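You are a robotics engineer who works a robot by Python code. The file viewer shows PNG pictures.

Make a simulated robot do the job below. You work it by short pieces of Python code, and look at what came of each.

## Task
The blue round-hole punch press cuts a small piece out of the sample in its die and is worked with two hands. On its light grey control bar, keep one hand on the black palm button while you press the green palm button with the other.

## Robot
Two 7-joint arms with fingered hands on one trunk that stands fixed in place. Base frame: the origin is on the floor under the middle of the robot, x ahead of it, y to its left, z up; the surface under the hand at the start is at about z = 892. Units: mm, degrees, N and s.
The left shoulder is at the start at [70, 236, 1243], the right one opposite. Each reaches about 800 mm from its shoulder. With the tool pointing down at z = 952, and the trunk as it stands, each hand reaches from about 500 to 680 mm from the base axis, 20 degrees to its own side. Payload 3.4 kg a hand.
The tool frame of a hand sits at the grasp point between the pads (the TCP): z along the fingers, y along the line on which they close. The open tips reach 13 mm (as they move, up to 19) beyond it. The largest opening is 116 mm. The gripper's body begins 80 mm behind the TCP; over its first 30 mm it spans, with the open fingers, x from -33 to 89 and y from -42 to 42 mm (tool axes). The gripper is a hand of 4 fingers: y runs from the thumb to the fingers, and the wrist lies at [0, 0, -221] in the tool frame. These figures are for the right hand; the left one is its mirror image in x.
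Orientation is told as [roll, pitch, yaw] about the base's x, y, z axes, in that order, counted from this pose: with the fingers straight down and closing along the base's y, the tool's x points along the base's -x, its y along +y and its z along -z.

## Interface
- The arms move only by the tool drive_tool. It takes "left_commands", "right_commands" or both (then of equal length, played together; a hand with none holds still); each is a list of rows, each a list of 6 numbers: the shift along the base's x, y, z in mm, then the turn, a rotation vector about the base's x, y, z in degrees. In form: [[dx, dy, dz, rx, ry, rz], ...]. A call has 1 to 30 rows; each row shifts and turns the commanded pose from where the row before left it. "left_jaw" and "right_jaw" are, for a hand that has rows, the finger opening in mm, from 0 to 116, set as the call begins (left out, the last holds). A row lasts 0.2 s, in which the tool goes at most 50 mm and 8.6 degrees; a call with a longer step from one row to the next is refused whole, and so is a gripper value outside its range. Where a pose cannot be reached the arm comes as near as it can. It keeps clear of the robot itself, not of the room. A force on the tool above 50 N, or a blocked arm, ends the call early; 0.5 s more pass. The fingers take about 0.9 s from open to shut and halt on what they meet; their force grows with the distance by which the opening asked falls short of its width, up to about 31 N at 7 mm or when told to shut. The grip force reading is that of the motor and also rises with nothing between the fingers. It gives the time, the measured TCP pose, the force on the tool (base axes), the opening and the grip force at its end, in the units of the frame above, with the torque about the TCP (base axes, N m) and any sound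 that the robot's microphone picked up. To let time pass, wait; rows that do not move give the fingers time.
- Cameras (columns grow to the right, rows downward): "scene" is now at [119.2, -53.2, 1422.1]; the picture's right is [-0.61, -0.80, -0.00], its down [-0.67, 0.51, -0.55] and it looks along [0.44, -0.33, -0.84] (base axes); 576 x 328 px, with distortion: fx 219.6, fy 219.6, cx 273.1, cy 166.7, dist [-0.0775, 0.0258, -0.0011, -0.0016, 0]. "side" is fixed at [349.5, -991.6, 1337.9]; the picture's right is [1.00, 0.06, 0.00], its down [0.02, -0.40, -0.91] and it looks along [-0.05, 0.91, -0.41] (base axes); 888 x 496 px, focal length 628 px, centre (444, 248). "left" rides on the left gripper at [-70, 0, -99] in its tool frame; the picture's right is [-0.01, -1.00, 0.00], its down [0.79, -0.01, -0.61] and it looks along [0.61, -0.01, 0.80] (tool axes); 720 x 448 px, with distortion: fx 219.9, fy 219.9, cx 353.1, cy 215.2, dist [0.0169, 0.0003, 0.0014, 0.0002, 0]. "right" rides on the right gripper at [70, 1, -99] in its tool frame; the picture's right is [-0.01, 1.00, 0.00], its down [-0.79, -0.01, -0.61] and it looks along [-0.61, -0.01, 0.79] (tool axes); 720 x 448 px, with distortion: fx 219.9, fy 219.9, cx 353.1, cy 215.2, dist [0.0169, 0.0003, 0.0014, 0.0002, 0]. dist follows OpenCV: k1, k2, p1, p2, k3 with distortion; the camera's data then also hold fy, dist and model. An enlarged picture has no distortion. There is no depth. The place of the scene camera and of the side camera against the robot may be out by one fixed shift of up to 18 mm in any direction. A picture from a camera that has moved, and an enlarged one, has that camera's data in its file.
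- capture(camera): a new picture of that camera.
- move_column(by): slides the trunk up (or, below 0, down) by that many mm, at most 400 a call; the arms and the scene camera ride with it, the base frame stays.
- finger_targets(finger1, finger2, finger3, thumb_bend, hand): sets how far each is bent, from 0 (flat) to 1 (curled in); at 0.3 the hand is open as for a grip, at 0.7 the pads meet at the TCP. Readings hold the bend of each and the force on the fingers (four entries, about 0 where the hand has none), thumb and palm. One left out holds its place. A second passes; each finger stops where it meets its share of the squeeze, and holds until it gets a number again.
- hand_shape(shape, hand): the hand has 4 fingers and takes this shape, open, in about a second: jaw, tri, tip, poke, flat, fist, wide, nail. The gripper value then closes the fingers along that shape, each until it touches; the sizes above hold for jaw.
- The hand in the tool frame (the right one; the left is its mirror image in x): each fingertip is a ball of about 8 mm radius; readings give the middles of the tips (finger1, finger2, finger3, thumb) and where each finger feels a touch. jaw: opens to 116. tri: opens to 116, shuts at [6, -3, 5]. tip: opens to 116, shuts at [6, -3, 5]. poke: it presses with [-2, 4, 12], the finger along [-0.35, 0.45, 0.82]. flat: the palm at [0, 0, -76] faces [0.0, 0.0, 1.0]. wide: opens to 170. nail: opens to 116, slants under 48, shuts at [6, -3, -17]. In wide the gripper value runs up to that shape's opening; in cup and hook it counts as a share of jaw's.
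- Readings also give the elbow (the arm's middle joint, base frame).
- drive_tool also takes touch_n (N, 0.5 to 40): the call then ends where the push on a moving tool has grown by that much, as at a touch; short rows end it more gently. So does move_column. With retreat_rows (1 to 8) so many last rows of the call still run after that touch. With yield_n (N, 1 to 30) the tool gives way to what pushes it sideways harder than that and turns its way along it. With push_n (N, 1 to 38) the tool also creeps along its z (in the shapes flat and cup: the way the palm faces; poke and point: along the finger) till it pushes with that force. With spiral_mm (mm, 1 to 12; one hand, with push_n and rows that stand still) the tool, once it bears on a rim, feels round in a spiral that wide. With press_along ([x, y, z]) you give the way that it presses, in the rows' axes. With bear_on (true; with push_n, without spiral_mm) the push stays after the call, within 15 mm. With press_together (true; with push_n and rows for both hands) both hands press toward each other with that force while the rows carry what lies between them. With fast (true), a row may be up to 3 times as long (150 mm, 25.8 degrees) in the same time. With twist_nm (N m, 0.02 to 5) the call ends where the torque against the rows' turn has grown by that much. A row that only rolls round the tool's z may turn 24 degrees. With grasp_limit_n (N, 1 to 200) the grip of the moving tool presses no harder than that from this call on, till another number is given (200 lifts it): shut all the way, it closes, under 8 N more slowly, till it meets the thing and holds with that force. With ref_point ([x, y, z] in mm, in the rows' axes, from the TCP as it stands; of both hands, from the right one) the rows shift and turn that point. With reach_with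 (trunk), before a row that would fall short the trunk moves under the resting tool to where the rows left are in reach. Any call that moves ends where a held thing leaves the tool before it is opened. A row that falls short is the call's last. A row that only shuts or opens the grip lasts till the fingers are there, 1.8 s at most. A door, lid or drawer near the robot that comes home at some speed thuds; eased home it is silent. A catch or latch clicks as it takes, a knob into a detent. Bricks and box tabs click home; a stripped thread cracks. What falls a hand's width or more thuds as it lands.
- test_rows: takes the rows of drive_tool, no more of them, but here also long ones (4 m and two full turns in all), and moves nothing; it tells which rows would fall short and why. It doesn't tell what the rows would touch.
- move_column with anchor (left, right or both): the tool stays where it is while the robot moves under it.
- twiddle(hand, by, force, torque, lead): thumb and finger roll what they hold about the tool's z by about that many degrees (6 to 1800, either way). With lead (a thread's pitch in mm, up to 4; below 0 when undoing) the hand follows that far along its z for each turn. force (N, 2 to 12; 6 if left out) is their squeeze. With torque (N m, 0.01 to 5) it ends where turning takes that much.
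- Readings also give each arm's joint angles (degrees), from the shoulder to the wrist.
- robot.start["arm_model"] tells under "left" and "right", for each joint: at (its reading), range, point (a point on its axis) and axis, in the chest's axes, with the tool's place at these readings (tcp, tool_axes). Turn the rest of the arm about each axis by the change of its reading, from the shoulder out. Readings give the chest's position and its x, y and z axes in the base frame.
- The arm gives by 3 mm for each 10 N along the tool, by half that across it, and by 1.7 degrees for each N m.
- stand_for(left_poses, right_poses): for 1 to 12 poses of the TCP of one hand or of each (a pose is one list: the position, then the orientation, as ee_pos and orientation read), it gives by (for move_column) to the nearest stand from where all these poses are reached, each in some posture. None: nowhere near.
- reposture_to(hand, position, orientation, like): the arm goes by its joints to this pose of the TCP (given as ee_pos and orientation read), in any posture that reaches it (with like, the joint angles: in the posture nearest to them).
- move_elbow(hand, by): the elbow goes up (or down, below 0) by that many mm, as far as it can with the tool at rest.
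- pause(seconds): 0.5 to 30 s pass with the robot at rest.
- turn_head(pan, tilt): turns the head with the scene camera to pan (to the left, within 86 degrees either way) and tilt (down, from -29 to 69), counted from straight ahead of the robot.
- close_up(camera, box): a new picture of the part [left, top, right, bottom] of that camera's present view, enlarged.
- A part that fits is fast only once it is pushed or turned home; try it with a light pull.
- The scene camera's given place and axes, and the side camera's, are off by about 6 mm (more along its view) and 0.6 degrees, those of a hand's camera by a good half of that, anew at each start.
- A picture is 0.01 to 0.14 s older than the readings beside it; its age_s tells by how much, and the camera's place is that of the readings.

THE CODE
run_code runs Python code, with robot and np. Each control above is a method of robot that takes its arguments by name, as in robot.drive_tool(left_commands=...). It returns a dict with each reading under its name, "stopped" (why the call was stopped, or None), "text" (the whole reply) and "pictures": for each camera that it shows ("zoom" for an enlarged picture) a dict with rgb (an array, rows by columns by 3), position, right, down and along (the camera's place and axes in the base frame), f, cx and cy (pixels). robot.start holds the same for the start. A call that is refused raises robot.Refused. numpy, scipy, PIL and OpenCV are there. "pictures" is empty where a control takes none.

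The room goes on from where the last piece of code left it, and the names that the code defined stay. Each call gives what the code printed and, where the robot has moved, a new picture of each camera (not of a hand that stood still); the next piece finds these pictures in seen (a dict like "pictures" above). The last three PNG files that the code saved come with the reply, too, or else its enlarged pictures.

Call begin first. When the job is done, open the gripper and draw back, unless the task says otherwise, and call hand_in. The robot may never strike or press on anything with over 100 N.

Request:
begin()

```text
The code runs in /workdir/runs/start0.
time_s: 0.0
left_ee_pos: [405.0, -70.2, 1189.7]
left_orientation: [0.0, 0.0, 0.0]
left_wrist_force: [-0.1, 0.0, 0.7]
left_moment: [0.0, 0.0, 0.02]
left_opening: 115.6
left_finger_force: 0.1
left_shape: jaw
left_bend: [0.3, 0.3, 0.3, 0.3]
left_finger forces: [0.0, 0.0, 0.0, 0.0, 0.1, 0.1]
left_fingertips: [[-18.9, 66.1, 5.1], [19.0, 66.0, 4.5], [19.1, -65.6, 5.3], [-19.7, -66.8, 5.1]]
left_joint angles: [117.8, 2.8, -91.1, 79.4, -62.8, 95.1, -12.4]
left_elbow: [313.0, 220.0, 1371.6]
right_ee_pos: [310.6, -477.1, 1210.1]
right_orientation: [0.1, 0.2, -0.1]
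right_wrist_force: [-0.4, -0.3, -0.3]
right_moment: [0.01, 0.01, -0.02]
right_opening: 115.9
right_finger_force: 0.0
right_shape: jaw
right_bend: [0.3, 0.3, 0.3, 0.3]
right_finger forces: [0.0, 0.0, 0.1, 0.1, 0.1, 0.1]
right_fingertips: [[18.6, 66.9, 4.7], [-18.7, 65.7, 4.8], [-19.0, -65.7, 5.6], [18.9, -65.9, 5.3]]
right_joint angles: [35.3, 123.7, -21.3, 107.7, -58.4, 98.0, 93.5]
right_elbow: [10.5, -470.5, 1374.8]
trunk travel left (down, up): [-750.0, 190.0]
chest position: [1.4, -2.3, 1243.6]
chest axes: [[1.0, 0.0002, -0.0019], [-0.0002, 1.0, 0.0018], [0.0019, -0.0018, 1.0]]
head pan, tilt: [-37.3, 56.6]
at 0 s; pictures: scene, right, left, side
```

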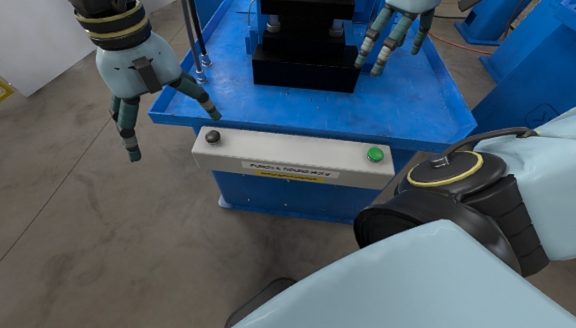

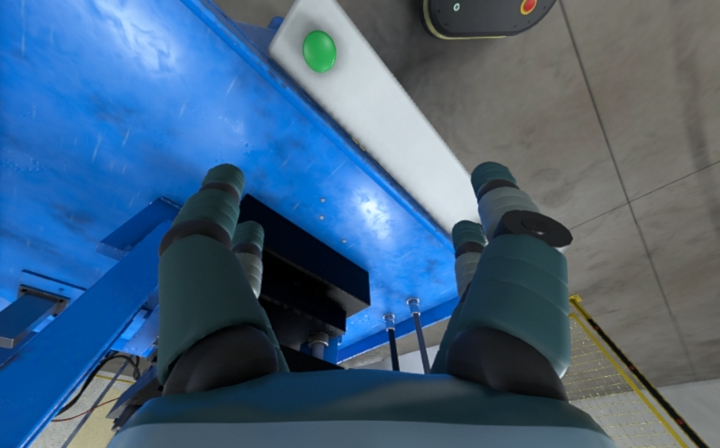

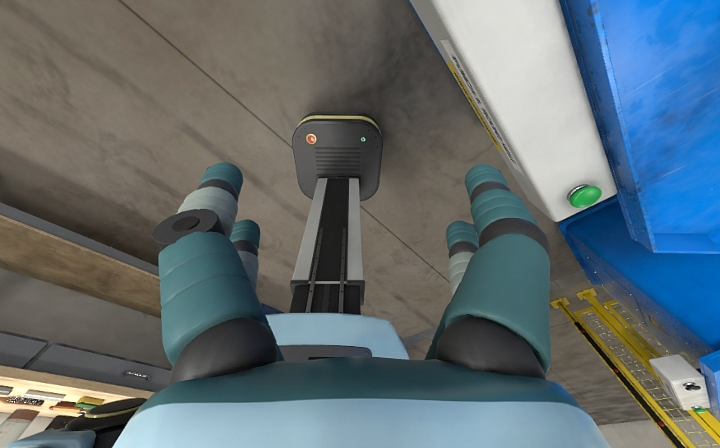

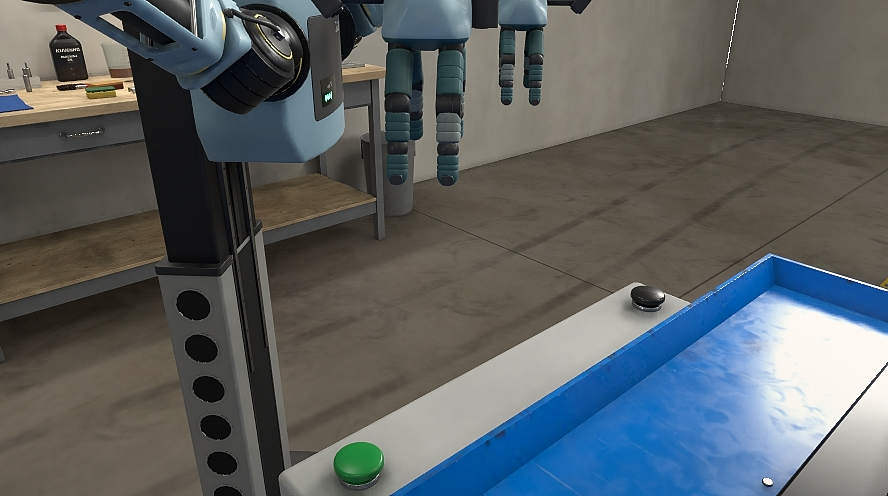

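```python
for k,v in robot.start.items():
    if k not in ('pictures','text'): print(k, v)
for k,v in robot.start['pictures'].items():
    print(k,{a:(b if a!='rgb' else b.shape) for a,b in v.items()})
a=robot.close_up(camera='scene',box=[180,100,410,220])
b=robot.close_up(camera='scene',box=[200,0,420,120])
print(a['text'])
```

```text
stopped None
time_s 0.0
left_ee_pos [405.0, -70.2, 1189.7]
left_orientation [0.0, 0.0, 0.0]
left_wrist_force [-0.1, 0.0, 0.7]
left_moment [0.0, 0.0, 0.02]
left_opening 115.6
left_finger_force 0.1
left_shape jaw
left_bend [0.3, 0.3, 0.3, 0.3]
left_finger forces [0.0, 0.0, 0.0, 0.0, 0.1, 0.1]
left_fingertips [[-18.9, 66.1, 5.1], [19.0, 66.0, 4.5], [19.1, -65.6, 5.3], [-19.7, -66.8, 5.1]]
left_joint angles [117.8, 2.8, -91.1, 79.4, -62.8, 95.1, -12.4]
left_elbow [313.0, 220.0, 1371.6]
right_ee_pos [310.6, -477.1, 1210.1]
right_orientation [0.1, 0.2, -0.1]
right_wrist_force [-0.4, -0.3, -0.3]
right_moment [0.01, 0.01, -0.02]
right_opening 115.9
right_finger_force 0.0
right_shape jaw
right_bend [0.3, 0.3, 0.3, 0.3]
right_finger forces [0.0, 0.0, 0.1, 0.1, 0.1, 0.1]
right_fingertips [[18.6, 66.9, 4.7], [-18.7, 65.7, 4.8], [-19.0, -65.7, 5.6], [18.9, -65.9, 5.3]]
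right_joint angles [35.3, 123.7, -21.3, 107.7, -58.4, 98.0, 93.5]
right_elbow [10.5, -470.5, 1374.8]
trunk travel left (down, up) [-750.0, 190.0]
chest position [1.4, -2.3, 1243.6]
chest axes [[1.0, 0.0002, -0.0019], [-0.0002, 1.0, 0.0018], [0.0019, -0.0018, 1.0]]
head pan, tilt [-37.3, 56.6]
arm_model {'left': {'at': [117.75, 2.84, -91.12, 79.41, -62.84, 95.14, -12.44], 'range': [[-66.0, 170.0], [-23.0, 147.0], [-147.0, 147.0], [2.0, 144.0], [-164.0, 164.0], [-115.0, 115.0], [-172.0, 172.0]], 'point': [[67.6, 171.5, -0.1], [67.6, 238.4, -0.2], [140.1, 242.5, 38.1], [310.7, 223.5, 127.6], [356.1, 135.8, 149.8], [400.3, -64.9, 169.1], [400.5, -65.1, 114.1]], 'axis': [[0.0, -1.0, 0.0018], [-0.4673, 0.0016, 0.8841], [-0.883, -0.0504, -0.4666], [0.4664, 0.0179, -0.8844], [-0.2143, 0.9723, -0.0933], [0.9765, 0.2155, 0.0032], [-0.0039, 0.003, 1.0]], 'slides': [False, False, False, False, False, False, False], 'tcp': [401.2, -65.6, -52.4], 'tool_axes': [[-1.0, -0.0001, -0.0039], [-0.0001, 1.0, -0.003], [0.0039, -0.003, -1.0]]}, 'right': {'at': [35.35, 123.71, -21.31, 107.74, -58.35, 98.04, 93.54], 'range': [[-66.0, 170.0], [-23.0, 147.0], [-147.0, 147.0], [2.0, 144.0], [-164.0, 164.0], [-115.0, 115.0], [-172.0, 172.0]], 'point': [[67.6, -166.9, 0.5], [67.6, -233.8, 0.6], [41.2, -302.0, 37.9], [6.4, -466.9, 133.1], [101.7, -485.3, 161.9], [305.6, -472.6, 191.3], [305.7, -472.8, 136.3]], 'axis': [[0.0, -1.0, 0.0018], [-0.8146, -0.0011, -0.5801], [-0.3219, -0.8311, 0.4536], [-0.1535, 0.5185, 0.8412], [0.9879, 0.0617, 0.1423], [-0.0619, 0.9981, -0.0028], [0.0027, -0.0026, -1.0]], 'slides': [False, False, False, False, False, False, False], 'tcp': [306.2, -473.2, -30.1], 'tool_axes': [[-1.0, -0.0001, -0.0027], [-0.0001, 1.0, -0.0026], [0.0027, -0.0026, -1.0]]}}
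scene {'position': array([ 119.2,  -53.2, 1422.1]), 'right': array([-6.057e-01, -7.957e-01, -3.000e-04]), 'down': array([-0.6656,  0.5068, -0.5478]), 'along': array([ 0.4361, -0.3316, -0.8366]), 'f': 219.6, 'cx': 273.1, 'cy': 166.7, 'fy': 219.6, 'dist': array([-0.0775,  0.0258, -0.0011, -0.0016,  0.    ]), 'model': 'radial', 'age_s': 0.031, 'rgb': (328, 576, 3)}
right {'position': array([ 238.7, -478. , 1308.6]), 'right': array([8.3e-03, 1.0e+00, 3.0e-04]), 'down': array([ 0.7958, -0.0069,  0.6055]), 'along': array([ 0.6055, -0.0048, -0.7959]), 'f': 219.9, 'cx': 353.1, 'cy': 215.2, 'fy': 219.9, 'dist': array([0.0169, 0.0003, 0.0014, 0.0002, 0.    ]), 'model': 'radial', 'age_s': 0.034, 'rgb': (448, 720, 3)}
left {'position': array([ 475.1,  -69.7, 1287.4]), 'right': array([ 8.5e-03, -1.0e+00, -4.0e-04]), 'down': array([-0.7948, -0.007 ,  0.6069]), 'along': array([-0.6068, -0.0048, -0.7949]), 'f': 219.9, 'cx': 353.1, 'cy': 215.2, 'fy': 219.9, 'dist': array([0.0169, 0.0003, 0.0014, 0.0002, 0.    ]), 'model': 'radial', 'age_s': 0.044, 'rgb': (448, 720, 3)}
side {'position': array([ 349.5, -991.6, 1337.9]), 'right': array([0.9982, 0.0597, 0.    ]), 'down': array([ 0.0242, -0.4043, -0.9143]), 'along': array([-0.0546,  0.9127, -0.405 ]), 'f': 627.6, 'cx': 444.0, 'cy': 248.0, 'age_s': 0.043, 'rgb': (496, 888, 3)}
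2.43 times; it has an f, cx and cy of its own
at 0 s; pictures: 002_zoom.png, 003_zoom.png
```

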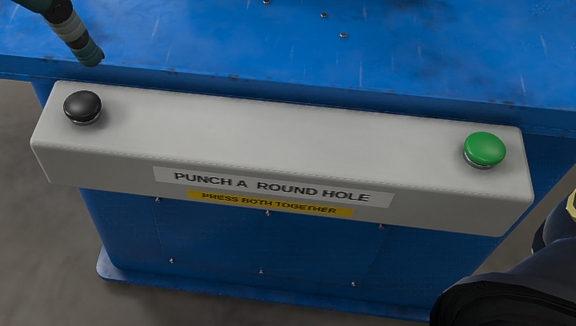

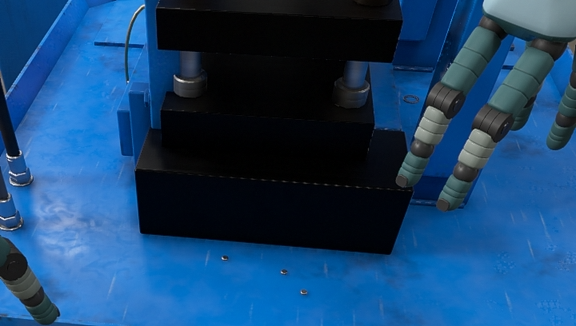

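```python
import cv2
from PIL import Image
def ray(p,u,v):
    if p.get('dist') is not None:
        K=np.array([[p['f'],0,p['cx']],[0,p.get('fy',p['f']),p['cy']],[0,0,1.]])
        x,y=cv2.undistortPoints(np.array([[[u,v]]],float),K,np.array(p['dist'],float))[0,0]
    else:
        x,y=(u-p['cx'])/p['f'],(v-p['cy'])/p['f']
    d=np.array(p['right'])*x+np.array(p['down'])*y+np.array(p['along'])
    return np.array(p['position'],float),d/np.linalg.norm(d)
def tri(rs):
    A=np.zeros((3,3));b=np.zeros(3)
    for o,d in rs:
        M=np.eye(3)-np.outer(d,d);A+=M;b+=M@o
    x=np.linalg.solve(A,b)
    return x,[round(float(np.linalg.norm(np.cross(x-o,d))),1) for o,d in rs]
def onz(r,z):
    o,d=r;return o+d*(z-o[2])/d[2]
def proj(p,X):
    q=np.array(X,float)-p['position'];c=np.array([q@p['right'],q@p['down'],q@p['along']])
    K=np.array([[p['f'],0,p['cx']],[0,p.get('fy',p['f']),p['cy']],[0,0,1.]])
    return cv2.projectPoints(c[None],np.zeros(3),np.zeros(3),K,np.array(p.get('dist',np.zeros(5)),float))[0][0,0]
P=robot.start['pictures']
print('green',tri([ray(P['scene'],375.5,154),ray(P['right'],319,50),ray(P['left'],586,196),ray(P['side'],359,460)]))
print('black',tri([ray(P['scene'],212.5,136),ray(P['side'],648,294)]))
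z1=robot.close_up(camera='side',box=[300,410,440,496])
z2=robot.close_up(camera='side',box=[590,260,710,330])
z3=robot.close_up(camera='right',box=[260,10,380,90])
```

```text
green (array([ 240.63797625, -528.68559367,  909.0186746 ]), [3.3, 2.0, 4.1, 1.1])
black (array([ 593.23165653, -176.11446364,  909.63835396]), [2.4, 2.4])
at 0 s; pictures: 004_zoom.png, 005_zoom.png, 006_zoom.png
```

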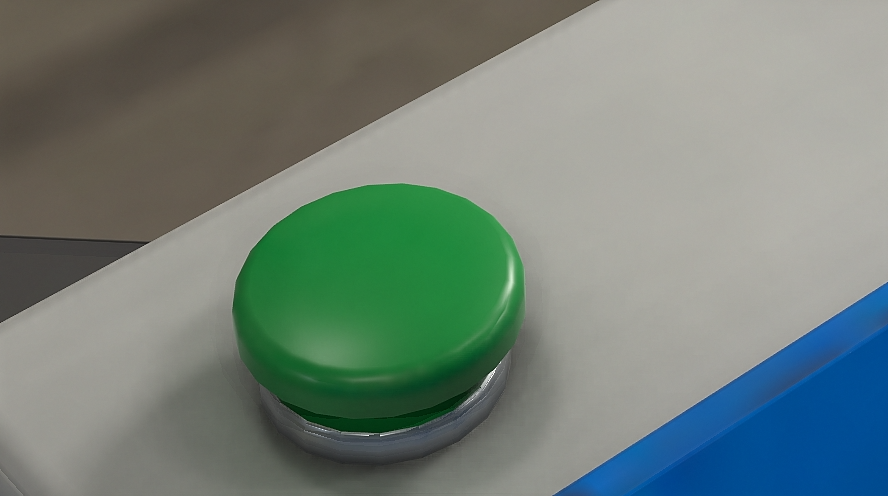

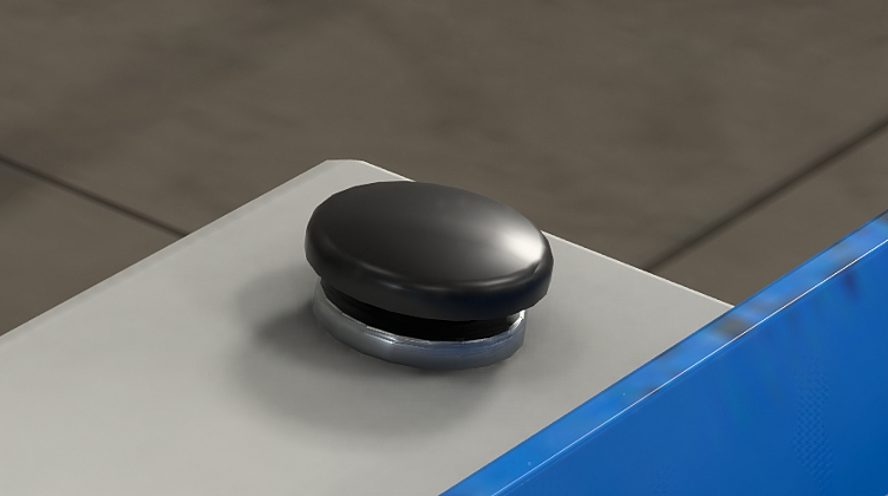

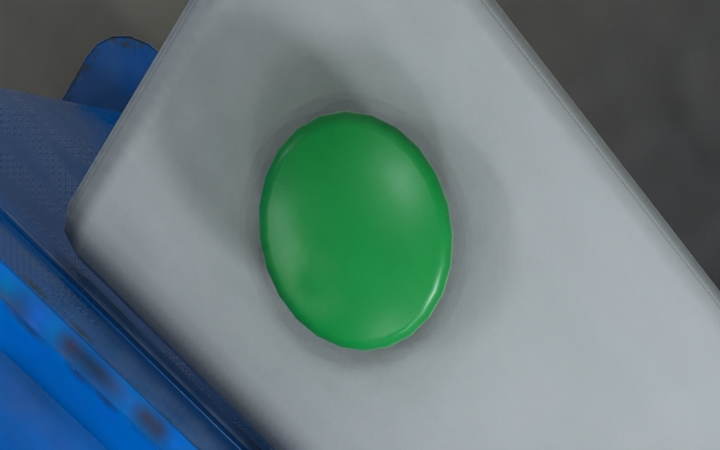

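```python
r=robot.turn_head(pan=-42,tilt=25)
print(r['text'])
s=robot.capture(camera='scene')
print(robot.stand_for(left_poses=[[593,-176,920,0,0,0],[593,-176,1000,0,0,0]],right_poses=[[241,-529,920,0,0,0],[241,-529,1000,0,0,0]])['text'])
print(robot.test_rows(left_commands=[[188,-106,-100,0,0,0],[0,0,-100,0,0,0],[0,0,-80,0,0,0]],right_commands=[[-70,-52,-100,0,0,0],[0,0,-100,0,0,0],[0,0,-100,0,0,0]])['text'])
```

```text
time_s: 1.4
left_ee_pos: [404.7, -70.4, 1190.1]
left_orientation: [0.1, 0.1, 0.0]
left_wrist_force: [0.4, -0.1, 0.4]
left_moment: [0.01, 0.02, -0.04]
left_opening: 115.6
left_finger_force: 0.0
left_shape: jaw
left_bend: [0.3, 0.3, 0.3, 0.3]
left_finger forces: [0.0, 0.0, 0.1, 0.1, 0.0, 0.0]
left_fingertips: [[-18.9, 66.1, 5.1], [19.0, 66.0, 4.5], [19.1, -65.6, 5.3], [-19.7, -66.8, 5.1]]
left_joint angles: [117.8, 2.8, -91.1, 79.3, -62.8, 95.3, -12.4]
left_elbow: [313.0, 220.0, 1371.6]
right_ee_pos: [310.2, -477.2, 1210.2]
right_orientation: [0.1, 0.2, -0.1]
right_wrist_force: [0.3, -0.2, 0.1]
right_moment: [-0.01, -0.02, -0.01]
right_opening: 115.9
right_finger_force: 0.0
right_shape: jaw
right_bend: [0.3, 0.3, 0.3, 0.3]
right_finger forces: [0.1, 0.1, 0.0, 0.0, 0.0, 0.1]
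right_fingertips: [[18.6, 66.9, 4.7], [-18.7, 65.7, 4.8], [-19.0, -65.7, 5.6], [18.9, -65.9, 5.3]]
right_joint angles: [35.3, 123.7, -21.3, 107.7, -58.3, 98.1, 93.5]
right_elbow: [10.5, -470.5, 1374.8]
trunk travel left (down, up): [-750.0, 190.0]
chest position: [1.4, -2.3, 1243.6]
chest axes: [[1.0, 0.0, -0.0019], [0.0, 1.0, 0.0018], [0.0019, -0.0018, 1.0]]
head pan, tilt: [-42.0, 25.0]
by: None
left hand would fall short: row 1, 2, 3 (row 1: joint 2 at its end (1 is at the shoulder); short by 119.0 mm and 0.0 degrees; no clear posture reaches the last pose from here; with reach_with the robot looks for a place from which the rows are in reach)
left fingertips at the last pose, as now bent (base frame): [[611.0, -109.0, 905.0], [573.0, -109.0, 905.0], [573.0, -241.0, 905.0], [611.0, -241.0, 905.0]]
right fingertips at the last pose, as now bent (base frame): [[220.0, -462.0, 906.0], [258.0, -462.0, 906.0], [258.0, -594.0, 906.0], [220.0, -594.0, 906.0]]
at 1 s; pictures: scene, side
```

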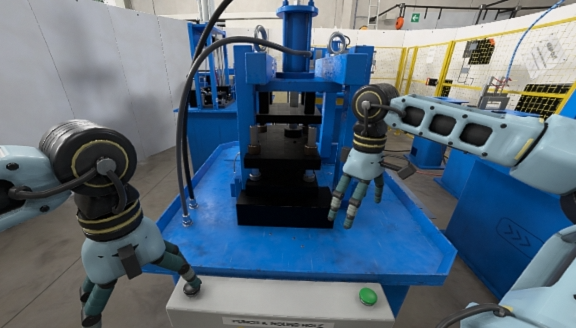

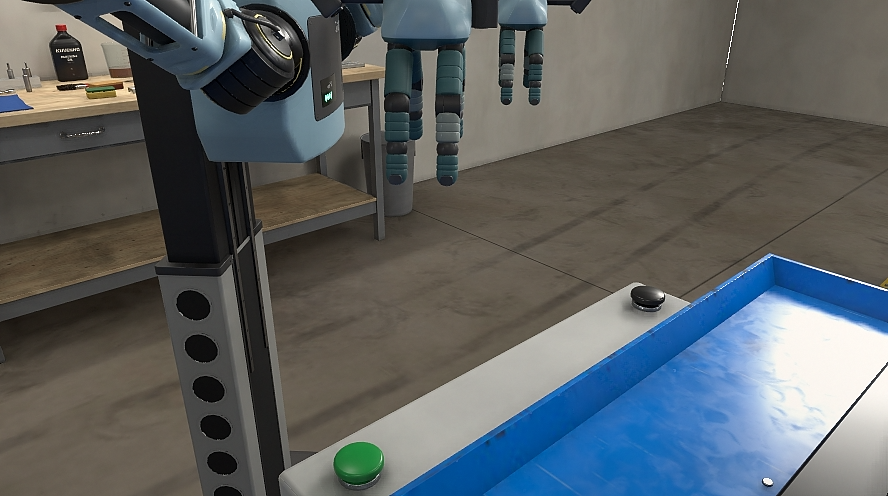

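```python
z=robot.close_up(camera='scene',box=[200,80,380,230])
before=z['pictures']['zoom']
from scipy.spatial.transform import Rotation as Rot
R0=np.diag([-1.,1,-1])
def Rof(o): return Rot.from_euler('xyz',o,degrees=True).as_matrix()@R0
def Oof(R): return Rot.from_matrix(R@R0.T).as_euler('xyz',degrees=True)
AM=robot.start['arm_model']
def fk(h,q,chest=np.array([1.4,-2.3,1243.6])):
    m=AM[h];R=np.eye(3);t=np.zeros(3);pts=[]
    for i in range(7):
        p=np.array(m['point'][i]);a=np.array(m['axis'][i]);a=a/np.linalg.norm(a)
        pts.append(R@p+t+chest)
        Ri=Rot.from_rotvec(a*np.radians(q[i]-m['at'][i])).as_matrix()
        t=t+R@(p-Ri@p);R=R@Ri
    return R@np.array(m['tcp'])+t+chest,R@np.array(m['tool_axes']).T,np.array(pts)
print(fk('left',AM['left']['at']))
for az in (-38,-55,-70):
  for tilt in (20,30,40,50,60):
    d=np.array([np.cos(np.radians(az)),np.sin(np.radians(az)),0])
    ax=np.cross([0,0,-1],d)
    R=Rot.from_rotvec(ax*np.radians(tilt)).as_matrix()@R0
    o=list(Oof(R))
    res=robot.stand_for(left_poses=[[593,-176,910]+o,[593,-176,970]+o],right_poses=[[241,-529,910,0,0,0],[241,-529,970,0,0,0]])
    print(az,tilt,np.round(o,1),res['text'])
```

```text
(array([ 402.6,  -67.9, 1191.2]), array([[-1.0e+00, -1.0e-04,  3.9e-03],
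       [-1.0e-04,  1.0e+00, -3.0e-03],
       [-3.9e-03, -3.0e-03, -1.0e+00]]), array([[  69. ,  169.2, 1243.5],
       [  69. ,  236.1, 1243.4],
       [ 141.5,  240.2, 1281.7],
       [ 312.1,  221.2, 1371.2],
       [ 357.5,  133.5, 1393.4],
       [ 401.7,  -67.2, 1412.7],
       [ 401.9,  -67.4, 1357.7]]))
-38 20 [-12.6 -15.6   1.7] by: None
-38 30 [-19.6 -23.2   4.1] by: None
-38 40 [-27.3 -30.4   7.6] by: -100.0
-38 50 [-36.3 -37.1  12.6] by: -100.0
-38 60 [-46.8 -43.   19.4] by: -200.0
-55 20 [-16.6 -11.3   1.7] by: None
-55 30 [-25.3 -16.7   3.8] by: None
-55 40 [-34.5 -21.6   6.8] by: -100.0
-55 50 [-44.3 -26.1  10.8] by: -100.0
-55 60 [-54.8 -29.8  15.7] by: -200.0
-70 20 [-18.9  -6.7   1.1] by: None
-70 30 [-28.5  -9.8   2.5] by: None
-70 40 [-38.3 -12.7   4.4] by: None
-70 50 [-48.2 -15.2   6.8] by: -100.0
-70 60 [-58.4 -17.2   9.7] by: -200.0
at 1 s; pictures: scene, side, 012_zoom.png
```

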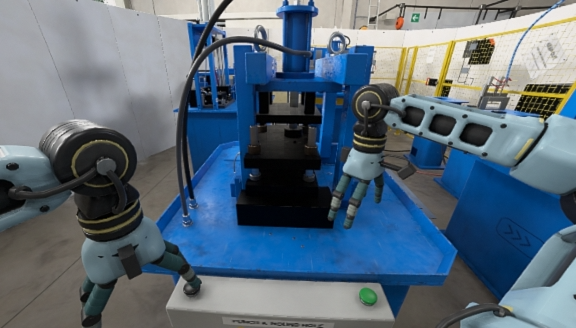

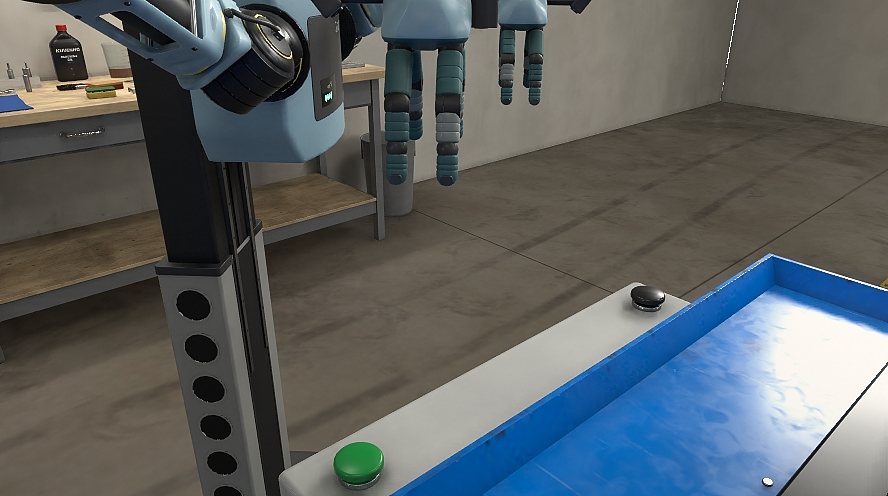

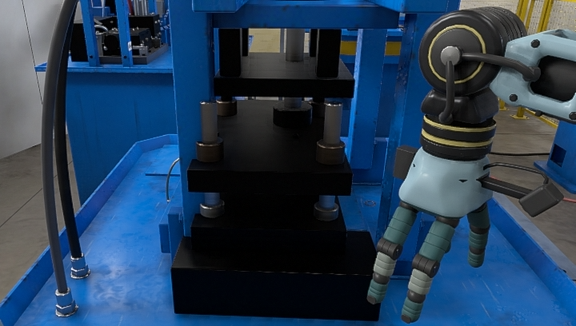

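```python
def show(r,hs=('left','right')):
    print('t',r['time_s'],'stopped',r['stopped'],'chest',r.get('chest position'))
    for h in hs:
        print(' ',h,r[h+'_ee_pos'],r[h+'_orientation'],'F',r[h+'_wrist_force'],'ff',r[h+'_finger forces'],'\n     q',r[h+'_joint angles'],'elbow',r[h+'_elbow'],'\n     tips',r[h+'_fingertips'],r[h+'_bend'])
    for l in r['text'].split('\n'):
        if not l.startswith(('left_','right_','time_s','trunk','chest','head')): print('  >',l)
r=robot.hand_shape(shape='poke',hand='left')
r=robot.hand_shape(shape='poke',hand='right')
show(r)
z=robot.close_up(camera='side',box=[340,0,600,200])
```

```text
t 4.6 stopped None chest [1.4, -2.3, 1243.6]
  left [404.7, -70.4, 1190.1] [0.1, 0.1, 0.0] F [0.5, -0.5, 1.6] ff [0.1, 0.1, 0.1, 0.1, 0.1, 0.0] 
     q [117.8, 2.8, -91.1, 79.3, -62.8, 95.3, -12.4] elbow [313.0, 220.0, 1371.6] 
     tips [[-18.8, 13.5, -19.9], [19.2, 12.9, -21.1], [19.2, -12.7, -21.0], [-1.0, 1.3, 6.4]] [0.73, 0.73, 0.73, 0.3]
  right [310.2, -477.2, 1210.2] [0.1, 0.2, -0.1] F [0.2, 0.5, -0.7] ff [0.1, 0.0, 0.1, 0.1, 0.1, 0.0] 
     q [35.3, 123.7, -21.3, 107.7, -58.3, 98.1, 93.5] elbow [10.5, -470.5, 1374.8] 
     tips [[18.7, 11.5, -17.2], [-19.7, 11.8, -17.6], [-18.8, -11.1, -18.1], [2.9, 2.1, 6.0]] [0.73, 0.73, 0.73, 0.25]
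at 5 s; pictures: scene, right, left, side, 031_zoom.png
```

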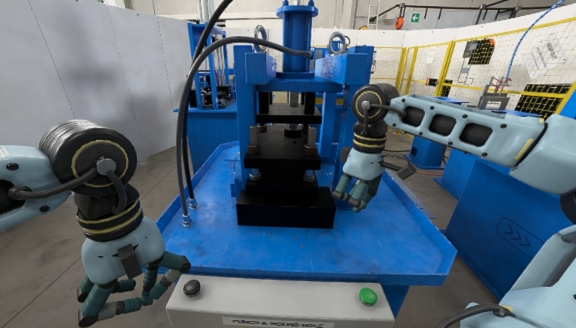

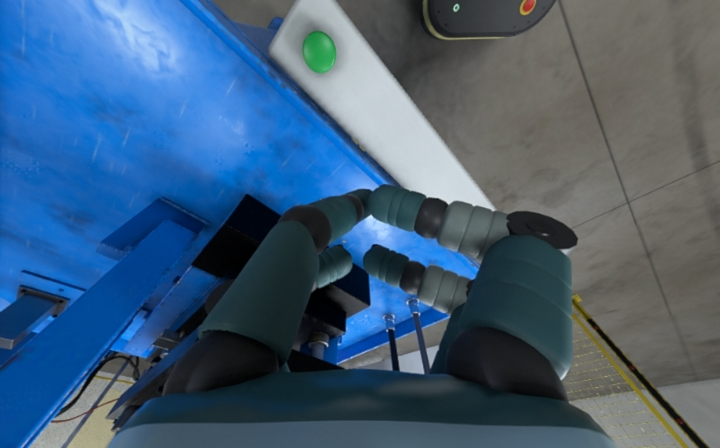

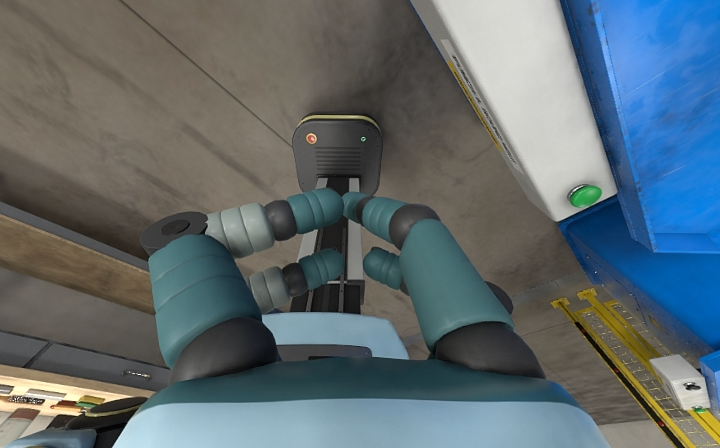

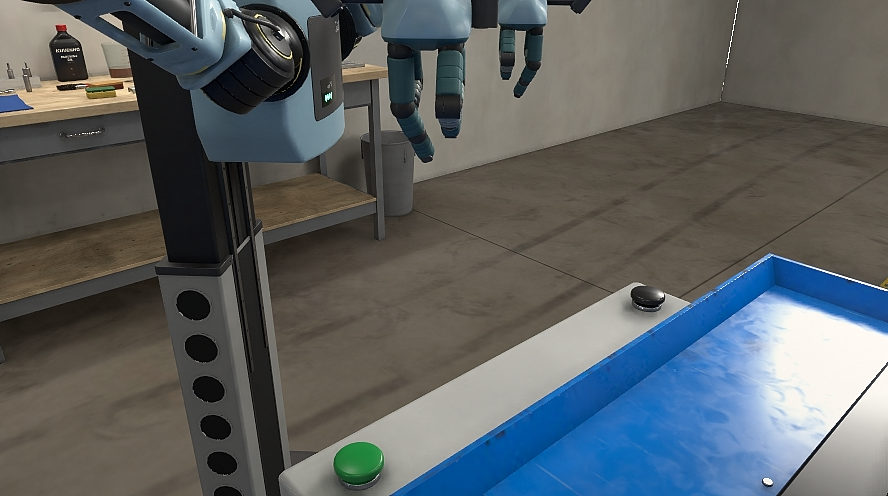

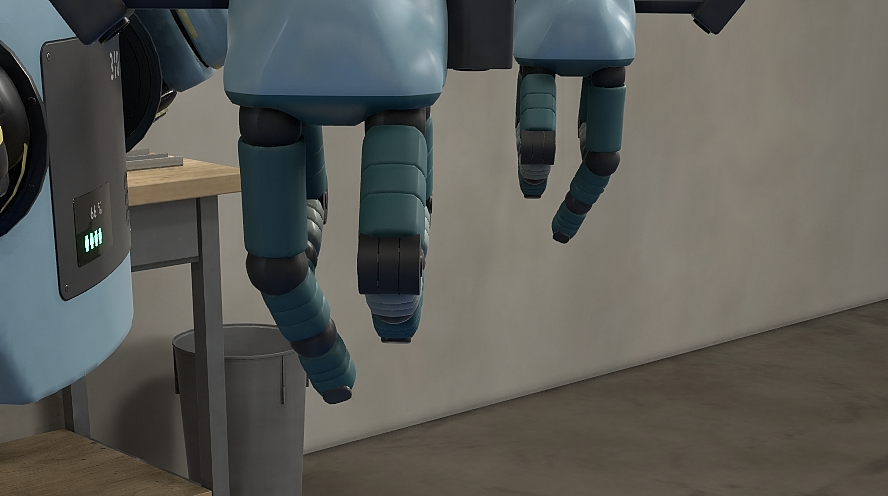

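```python
r=robot.move_column(by=-100)
r=robot.turn_head(pan=-40,tilt=35)
show(r)
def Rfrom(dt,az):
    dt=np.array(dt,float);dt/=np.linalg.norm(dt)
    h=np.array([0,0,1.])-dt*dt[2];h/=np.linalg.norm(h)
    A=np.c_[dt,h,np.cross(dt,h)]
    D=np.array([0,0,-1.]);H=np.array([np.cos(np.radians(az)),np.sin(np.radians(az)),0])
    return np.c_[D,H,np.cross(D,H)]@A.T
def rows_to(r,h,pos,R,n=None,step=30,ang=6):
    p0=np.array(r[h+'_ee_pos']);Ra=Rof(r[h+'_orientation'])
    dp=np.array(pos,float)-p0;rv=np.degrees(Rot.from_matrix(R@Ra.T).as_rotvec())
    if n is None:n=int(max(1,np.ceil(np.linalg.norm(dp)/step),np.ceil(np.linalg.norm(rv)/ang)))
    return [list(map(float,np.r_[dp,rv]/n))]*n
for dt in ([.56,.3,.77],[.62,.3,.72]):
  for az in (-35,-45,-55):
    R=Rfrom(dt,az)
    rows=rows_to(r,'left',[593,-176,990],R)+[[0,0,-30,0,0,0]]*3
    print(dt,az,np.round(Oof(R),1),len(rows),robot.test_rows(left_commands=rows)['text'])
for az in (-60,-80,-100,-120):
    R=Rfrom([-.3,.28,.91],az)
    rows=rows_to(r,'right',[241,-529,990],R)+[[0,0,-30,0,0,0]]*3
    print('R',az,np.round(Oof(R),1),len(rows),robot.test_rows(right_commands=rows)['text'])
```

```text
t 7.5 stopped None chest [2.3, -1.4, 1145.1]
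  left [405.4, -70.3, 1089.8] [0.1, 0.1, 0.0] F [0.5, 0.2, -0.5] ff [0.0, 0.0, 0.0, 0.0, 0.1, 0.1] 
     q [117.7, 2.7, -91.3, 79.3, -62.8, 95.1, -12.5] elbow [312.6, 221.6, 1271.3] 
     tips [[-18.8, 13.5, -19.9], [19.2, 12.9, -21.1], [19.2, -12.7, -21.0], [-1.0, 1.3, 6.4]] [0.73, 0.73, 0.73, 0.3]
  right [310.6, -477.2, 1109.9] [0.1, 0.2, -0.1] F [-0.2, 0.0, 0.2] ff [0.0, 0.0, 0.0, 0.0, 0.1, 0.0] 
     q [35.3, 123.8, -21.6, 107.8, -58.3, 97.8, 93.4] elbow [8.8, -469.1, 1277.6] 
     tips [[19.4, 12.1, -20.8], [-19.3, 11.9, -21.6], [-19.4, -12.3, -21.6], [1.9, -0.6, 6.0]] [0.73, 0.73, 0.73, 0.27]
[0.56, 0.3, 0.77] -35 [-21.3 -34.1  -0.2] 11 every row is in reach
left fingertips at the last pose, as now bent (base frame): [[600.0, -154.0, 923.0], [568.0, -154.0, 901.0], [563.0, -179.0, 909.0], [597.0, -176.0, 895.0]]
[0.56, 0.3, 0.77] -45 [-21.3 -34.1 -10.2] 11 every row is in reach
left fingertips at the last pose, as now bent (base frame): [[603.0, -156.0, 923.0], [572.0, -151.0, 901.0], [563.0, -173.0, 909.0], [596.0, -176.0, 895.0]]
[0.56, 0.3, 0.77] -55 [-21.3 -34.1 -20.2] 11 every row is in reach
left fingertips at the last pose, as now bent (base frame): [[606.0, -158.0, 923.0], [577.0, -147.0, 901.0], [563.0, -168.0, 909.0], [596.0, -177.0, 895.0]]
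[0.62, 0.3, 0.72] -35 [-22.6 -38.5  -1.2] 11 every row is in reach
left fingertips at the last pose, as now bent (base frame): [[599.0, -154.0, 923.0], [569.0, -154.0, 899.0], [562.0, -178.0, 907.0], [597.0, -176.0, 896.0]]
[0.62, 0.3, 0.72] -45 [-22.6 -38.5 -11.2] 11 every row is in reach
left fingertips at the last pose, as now bent (base frame): [[602.0, -156.0, 923.0], [573.0, -150.0, 899.0], [562.0, -172.0, 907.0], [597.0, -176.0, 896.0]]
[0.62, 0.3, 0.72] -55 [-22.6 -38.5 -21.2] 12 every row is in reach
left fingertips at the last pose, as now bent (base frame): [[604.0, -157.0, 923.0], [577.0, -147.0, 899.0], [562.0, -167.0, 907.0], [595.0, -177.0, 896.0]]
R -60 [-17.1  17.5  74.3] 17 every row is in reach
right fingertips at the last pose, as now bent (base frame): [[219.0, -536.0, 922.0], [229.0, -501.0, 911.0], [251.0, -505.0, 917.0], [240.0, -531.0, 895.0]]
R -80 [-17.1  17.5  54.3] 14 every row is in reach
right fingertips at the last pose, as now bent (base frame): [[218.0, -529.0, 923.0], [239.0, -499.0, 911.0], [259.0, -511.0, 918.0], [240.0, -531.0, 896.0]]
R -100 [-17.1  17.5  34.3] 11 every row is in reach
right fingertips at the last pose, as now bent (base frame): [[219.0, -521.0, 922.0], [249.0, -501.0, 911.0], [264.0, -518.0, 918.0], [239.0, -531.0, 896.0]]
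R -120 [-17.1  17.5  14.3] 8 every row is in reach
right fingertips at the last pose, as now bent (base frame): [[223.0, -515.0, 922.0], [258.0, -506.0, 911.0], [266.0, -527.0, 918.0], [238.0, -531.0, 896.0]]
at 8 s; pictures: scene, right, left, side
```

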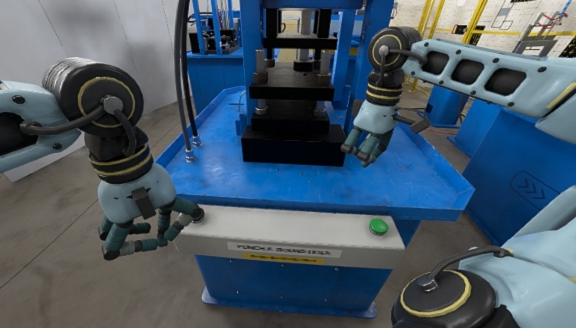

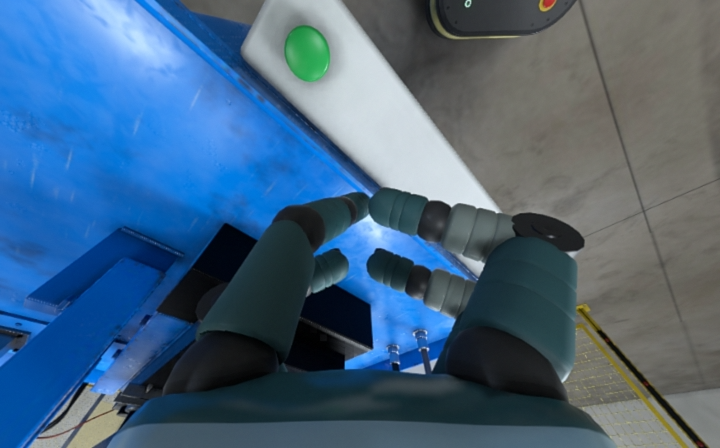

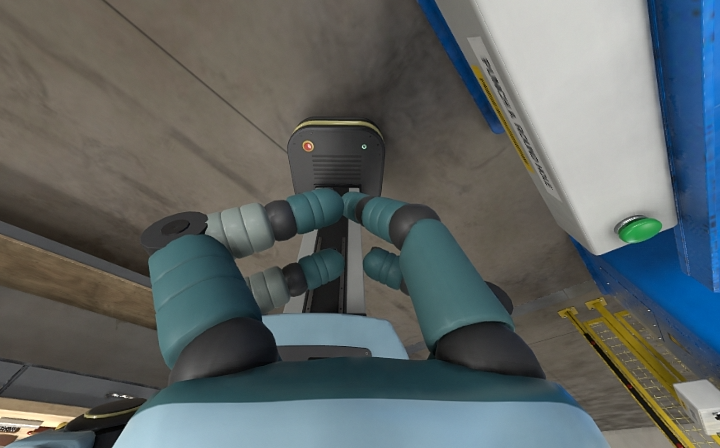

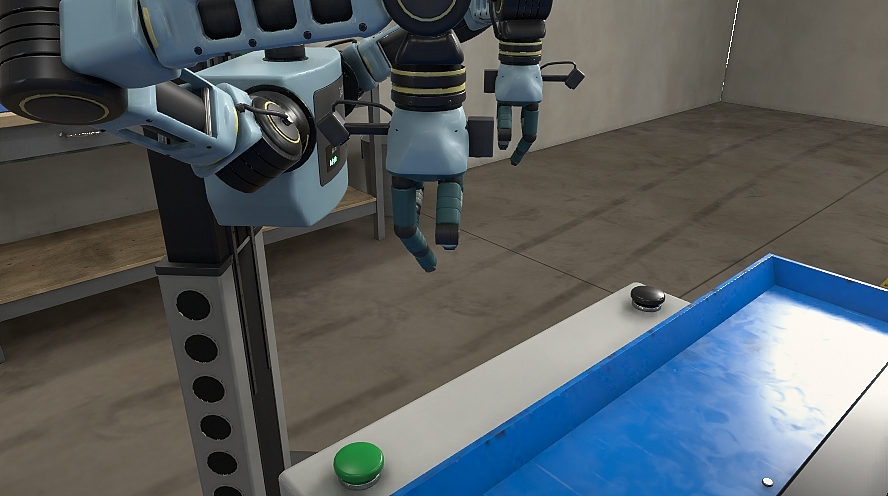

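```python
RL=Rfrom([.55,.26,.79],-42); RR=Rfrom([-.28,.25,.93],-70)
print(robot.test_rows(left_commands=rows_to(r,'left',[590,-176,990],RL,n=14)+[[0,0,-30,0,0,0]]*3,right_commands=rows_to(r,'right',[242,-527,990],RR,n=14)+[[0,0,-30,0,0,0]]*3)['text'])
r=robot.drive_tool(left_commands=rows_to(r,'left',[590,-176,990],RL,n=14),right_commands=rows_to(r,'right',[242,-527,990],RR,n=14))
show(r)
z=robot.close_up(camera='scene',box=[215,60,375,190])
```

```text
every row is in reach
left fingertips at the last pose, as now bent (base frame): [[600.0, -156.0, 924.0], [569.0, -150.0, 903.0], [560.0, -174.0, 910.0], [593.0, -175.0, 896.0]]
right fingertips at the last pose, as now bent (base frame): [[220.0, -532.0, 922.0], [235.0, -499.0, 912.0], [256.0, -507.0, 918.0], [241.0, -530.0, 895.0]]
t 11.6 stopped None chest [2.2, -2.4, 1145.0]
  left [588.0, -173.7, 989.5] [-18.3, -33.6, -11.1] F [-0.6, -0.3, 0.5] ff [0.0, 0.0, 0.0, 0.0, 0.0, 0.1] 
     q [100.5, -5.2, -100.9, 62.4, -93.9, 50.8, -33.4] elbow [335.5, 185.3, 1186.0] 
     tips [[-18.8, 13.5, -19.9], [19.2, 12.9, -21.1], [19.2, -12.7, -21.0], [-1.0, 1.3, 6.4]] [0.73, 0.73, 0.73, 0.3]
  right [241.1, -528.0, 990.9] [-15.1, 15.9, 66.1] F [-0.2, -0.4, -0.4] ff [0.1, 0.0, 0.0, 0.1, 0.0, 0.0] 
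     q [61.2, 139.1, -62.9, 138.5, -92.2, 72.9, 29.7] elbow [-88.2, -432.9, 1247.1] 
     tips [[19.4, 12.1, -20.8], [-19.3, 11.9, -21.6], [-19.4, -12.3, -21.6], [1.9, -0.6, 6.0]] [0.73, 0.73, 0.73, 0.27]
  > left joints allow a turn about the tool's z of: [130.0, -210.0]
  > right joints allow a turn about the tool's z of: [140.0, -200.0]
at 12 s; pictures: scene, right, left, side, 048_zoom.png
```

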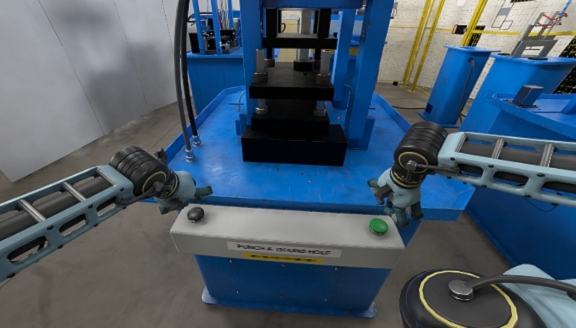

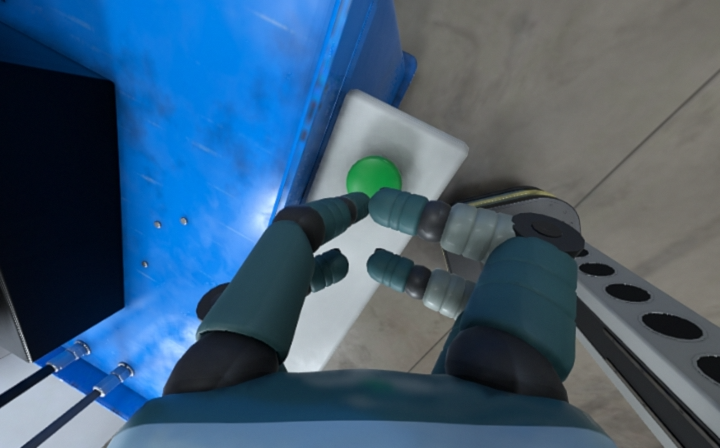

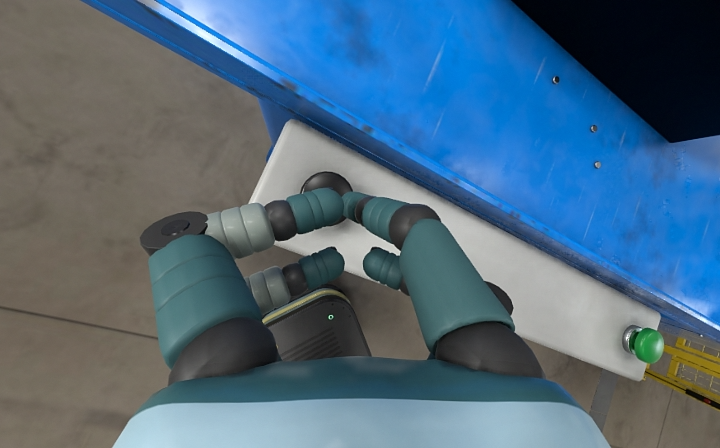

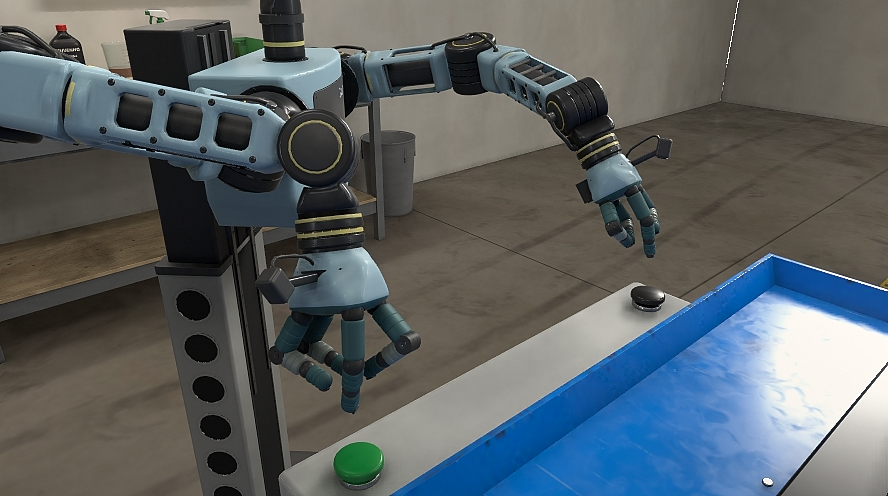

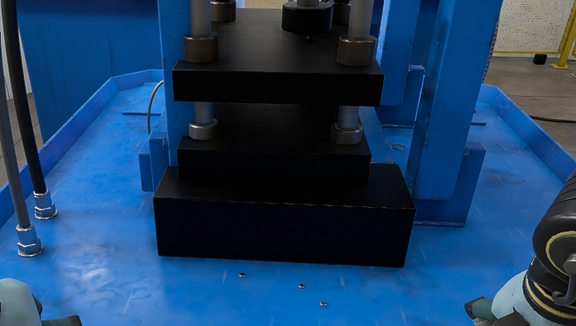

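```python
S=dict(seen)
zl=robot.close_up(camera='left',box=[260,140,420,240])['pictures']['zoom']
zr=robot.close_up(camera='right',box=[300,130,460,230])['pictures']['zoom']
for nm,p in (('l',zl),('r',zr)): print(nm,{a:(b if a!='rgb' else b.shape) for a,b in p.items()})
print('black',tri([ray(S['left'],326,194),ray(S['scene'],195.5,213),ray(S['side'],648,293)]))
print('green',tri([ray(S['right'],374,181),ray(S['scene'],379,225),ray(S['side'],359,458),ray(S['left'],651,346),ray(P['right'],319,50)]))
print(onz(ray(S['left'],326,194),908),onz(ray(S['right'],374,181),908))
```

```text
l {'position': array([ 601.9, -143.9, 1106.9]), 'right': array([-0.3464, -0.8999,  0.2649]), 'down': array([-0.9282,  0.3698,  0.0424]), 'along': array([-0.1361, -0.2312, -0.9633]), 'f': 990.2, 'cx': 418.7, 'cy': 338.2, 'age_s': 0.021, 'rgb': (450, 720, 3)}
r {'position': array([ 199.8, -554.6, 1101.8]), 'right': array([-0.9079,  0.3343, -0.2531]), 'down': array([0.238 , 0.9078, 0.3454]), 'along': array([ 0.3453,  0.2534, -0.9037]), 'f': 991.0, 'cx': 239.6, 'cy': 383.3, 'age_s': 0.045, 'rgb': (450, 720, 3)}
black (array([ 596.99707083, -175.1396642 ,  909.3234477 ]), [4.2, 4.0, 3.2])
green (array([ 241.29154121, -527.43854363,  911.89225456]), [1.6, 3.5, 2.4, 4.1, 0.9])
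[ 601.12351722 -174.92045394  908.        ] [ 243.63770607 -526.17384169  908.        ]
at 12 s; pictures: 050_zoom.png, 051_zoom.png
```

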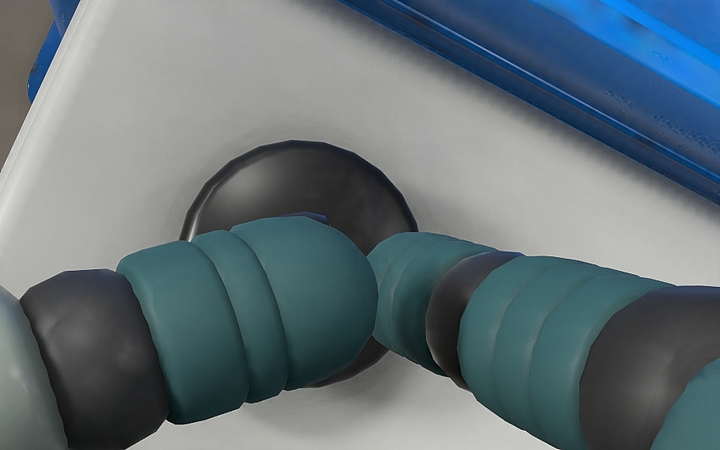

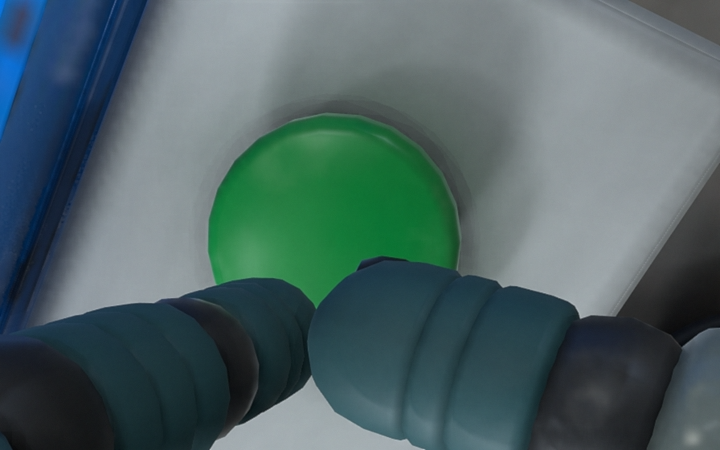

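```python
print(onz(ray(zl,300,265),908),onz(ray(zr,334,240),908))
def tip(r,h): return np.array(r[h+'_ee_pos'])+Rof(r[h+'_orientation'])@np.array(r[h+'_fingertips'][3])
B=np.array([599.5,-175,0]);G=np.array([243,-527,0.])
dl=B+[0,0,936]-tip(r,'left');dr=G+[0,0,936]-tip(r,'right')
print(dl,dr)
n=5
r=robot.drive_tool(left_commands=[list(dl/n)+[0,0,0]]*n,right_commands=[list(dr/n)+[0,0,0]]*n,touch_n=4)
show(r);print(tip(r,'left'),tip(r,'right'))
z=robot.close_up(camera='side',box=[570,220,730,330])
z=robot.close_up(camera='side',box=[270,380,450,496])
```

```text
[ 596.72744919 -173.92102462  908.        ] [ 244.27828621 -524.08067173  908.        ]
[  7.31057848   0.31201069 -48.65230273] [  1.30731431   4.950336   -49.99963581]
t 14.3 stopped None chest [2.3, -2.6, 1145.0]
  left [595.9, -172.7, 940.1] [-18.3, -33.6, -11.1] F [-0.2, 0.0, 0.1] ff [0.1, 0.1, 0.1, 0.1, 0.0, 0.1] 
     q [95.5, -6.5, -103.9, 59.5, -96.7, 46.3, -33.4] elbow [341.1, 177.0, 1163.0] 
     tips [[-18.8, 13.5, -19.9], [19.2, 12.9, -21.1], [19.2, -12.7, -21.0], [-1.0, 1.3, 6.4]] [0.73, 0.73, 0.73, 0.3]
  right [241.9, -521.7, 939.6] [-15.1, 15.9, 66.1] F [0.2, -1.1, 0.0] ff [0.0, 0.0, 0.0, 0.0, 0.0, 0.0] 
     q [57.9, 136.4, -71.2, 140.6, -101.8, 65.9, 36.6] elbow [-76.4, -445.9, 1248.3] 
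     tips [[19.4, 12.1, -20.8], [-19.3, 11.9, -21.6], [-19.4, -12.3, -21.6], [1.9, -0.6, 6.0]] [0.73, 0.73, 0.73, 0.27]
  > left joints allow a turn about the tool's z of: [130.0, -210.0]
  > right joints allow a turn about the tool's z of: [140.0, -210.0]
[ 600.08942152 -174.31201069  935.25230273] [ 242.49268569 -525.650336    934.69963581]
at 14 s; pictures: scene, right, left, side, 053_zoom.png, 054_zoom.png
```

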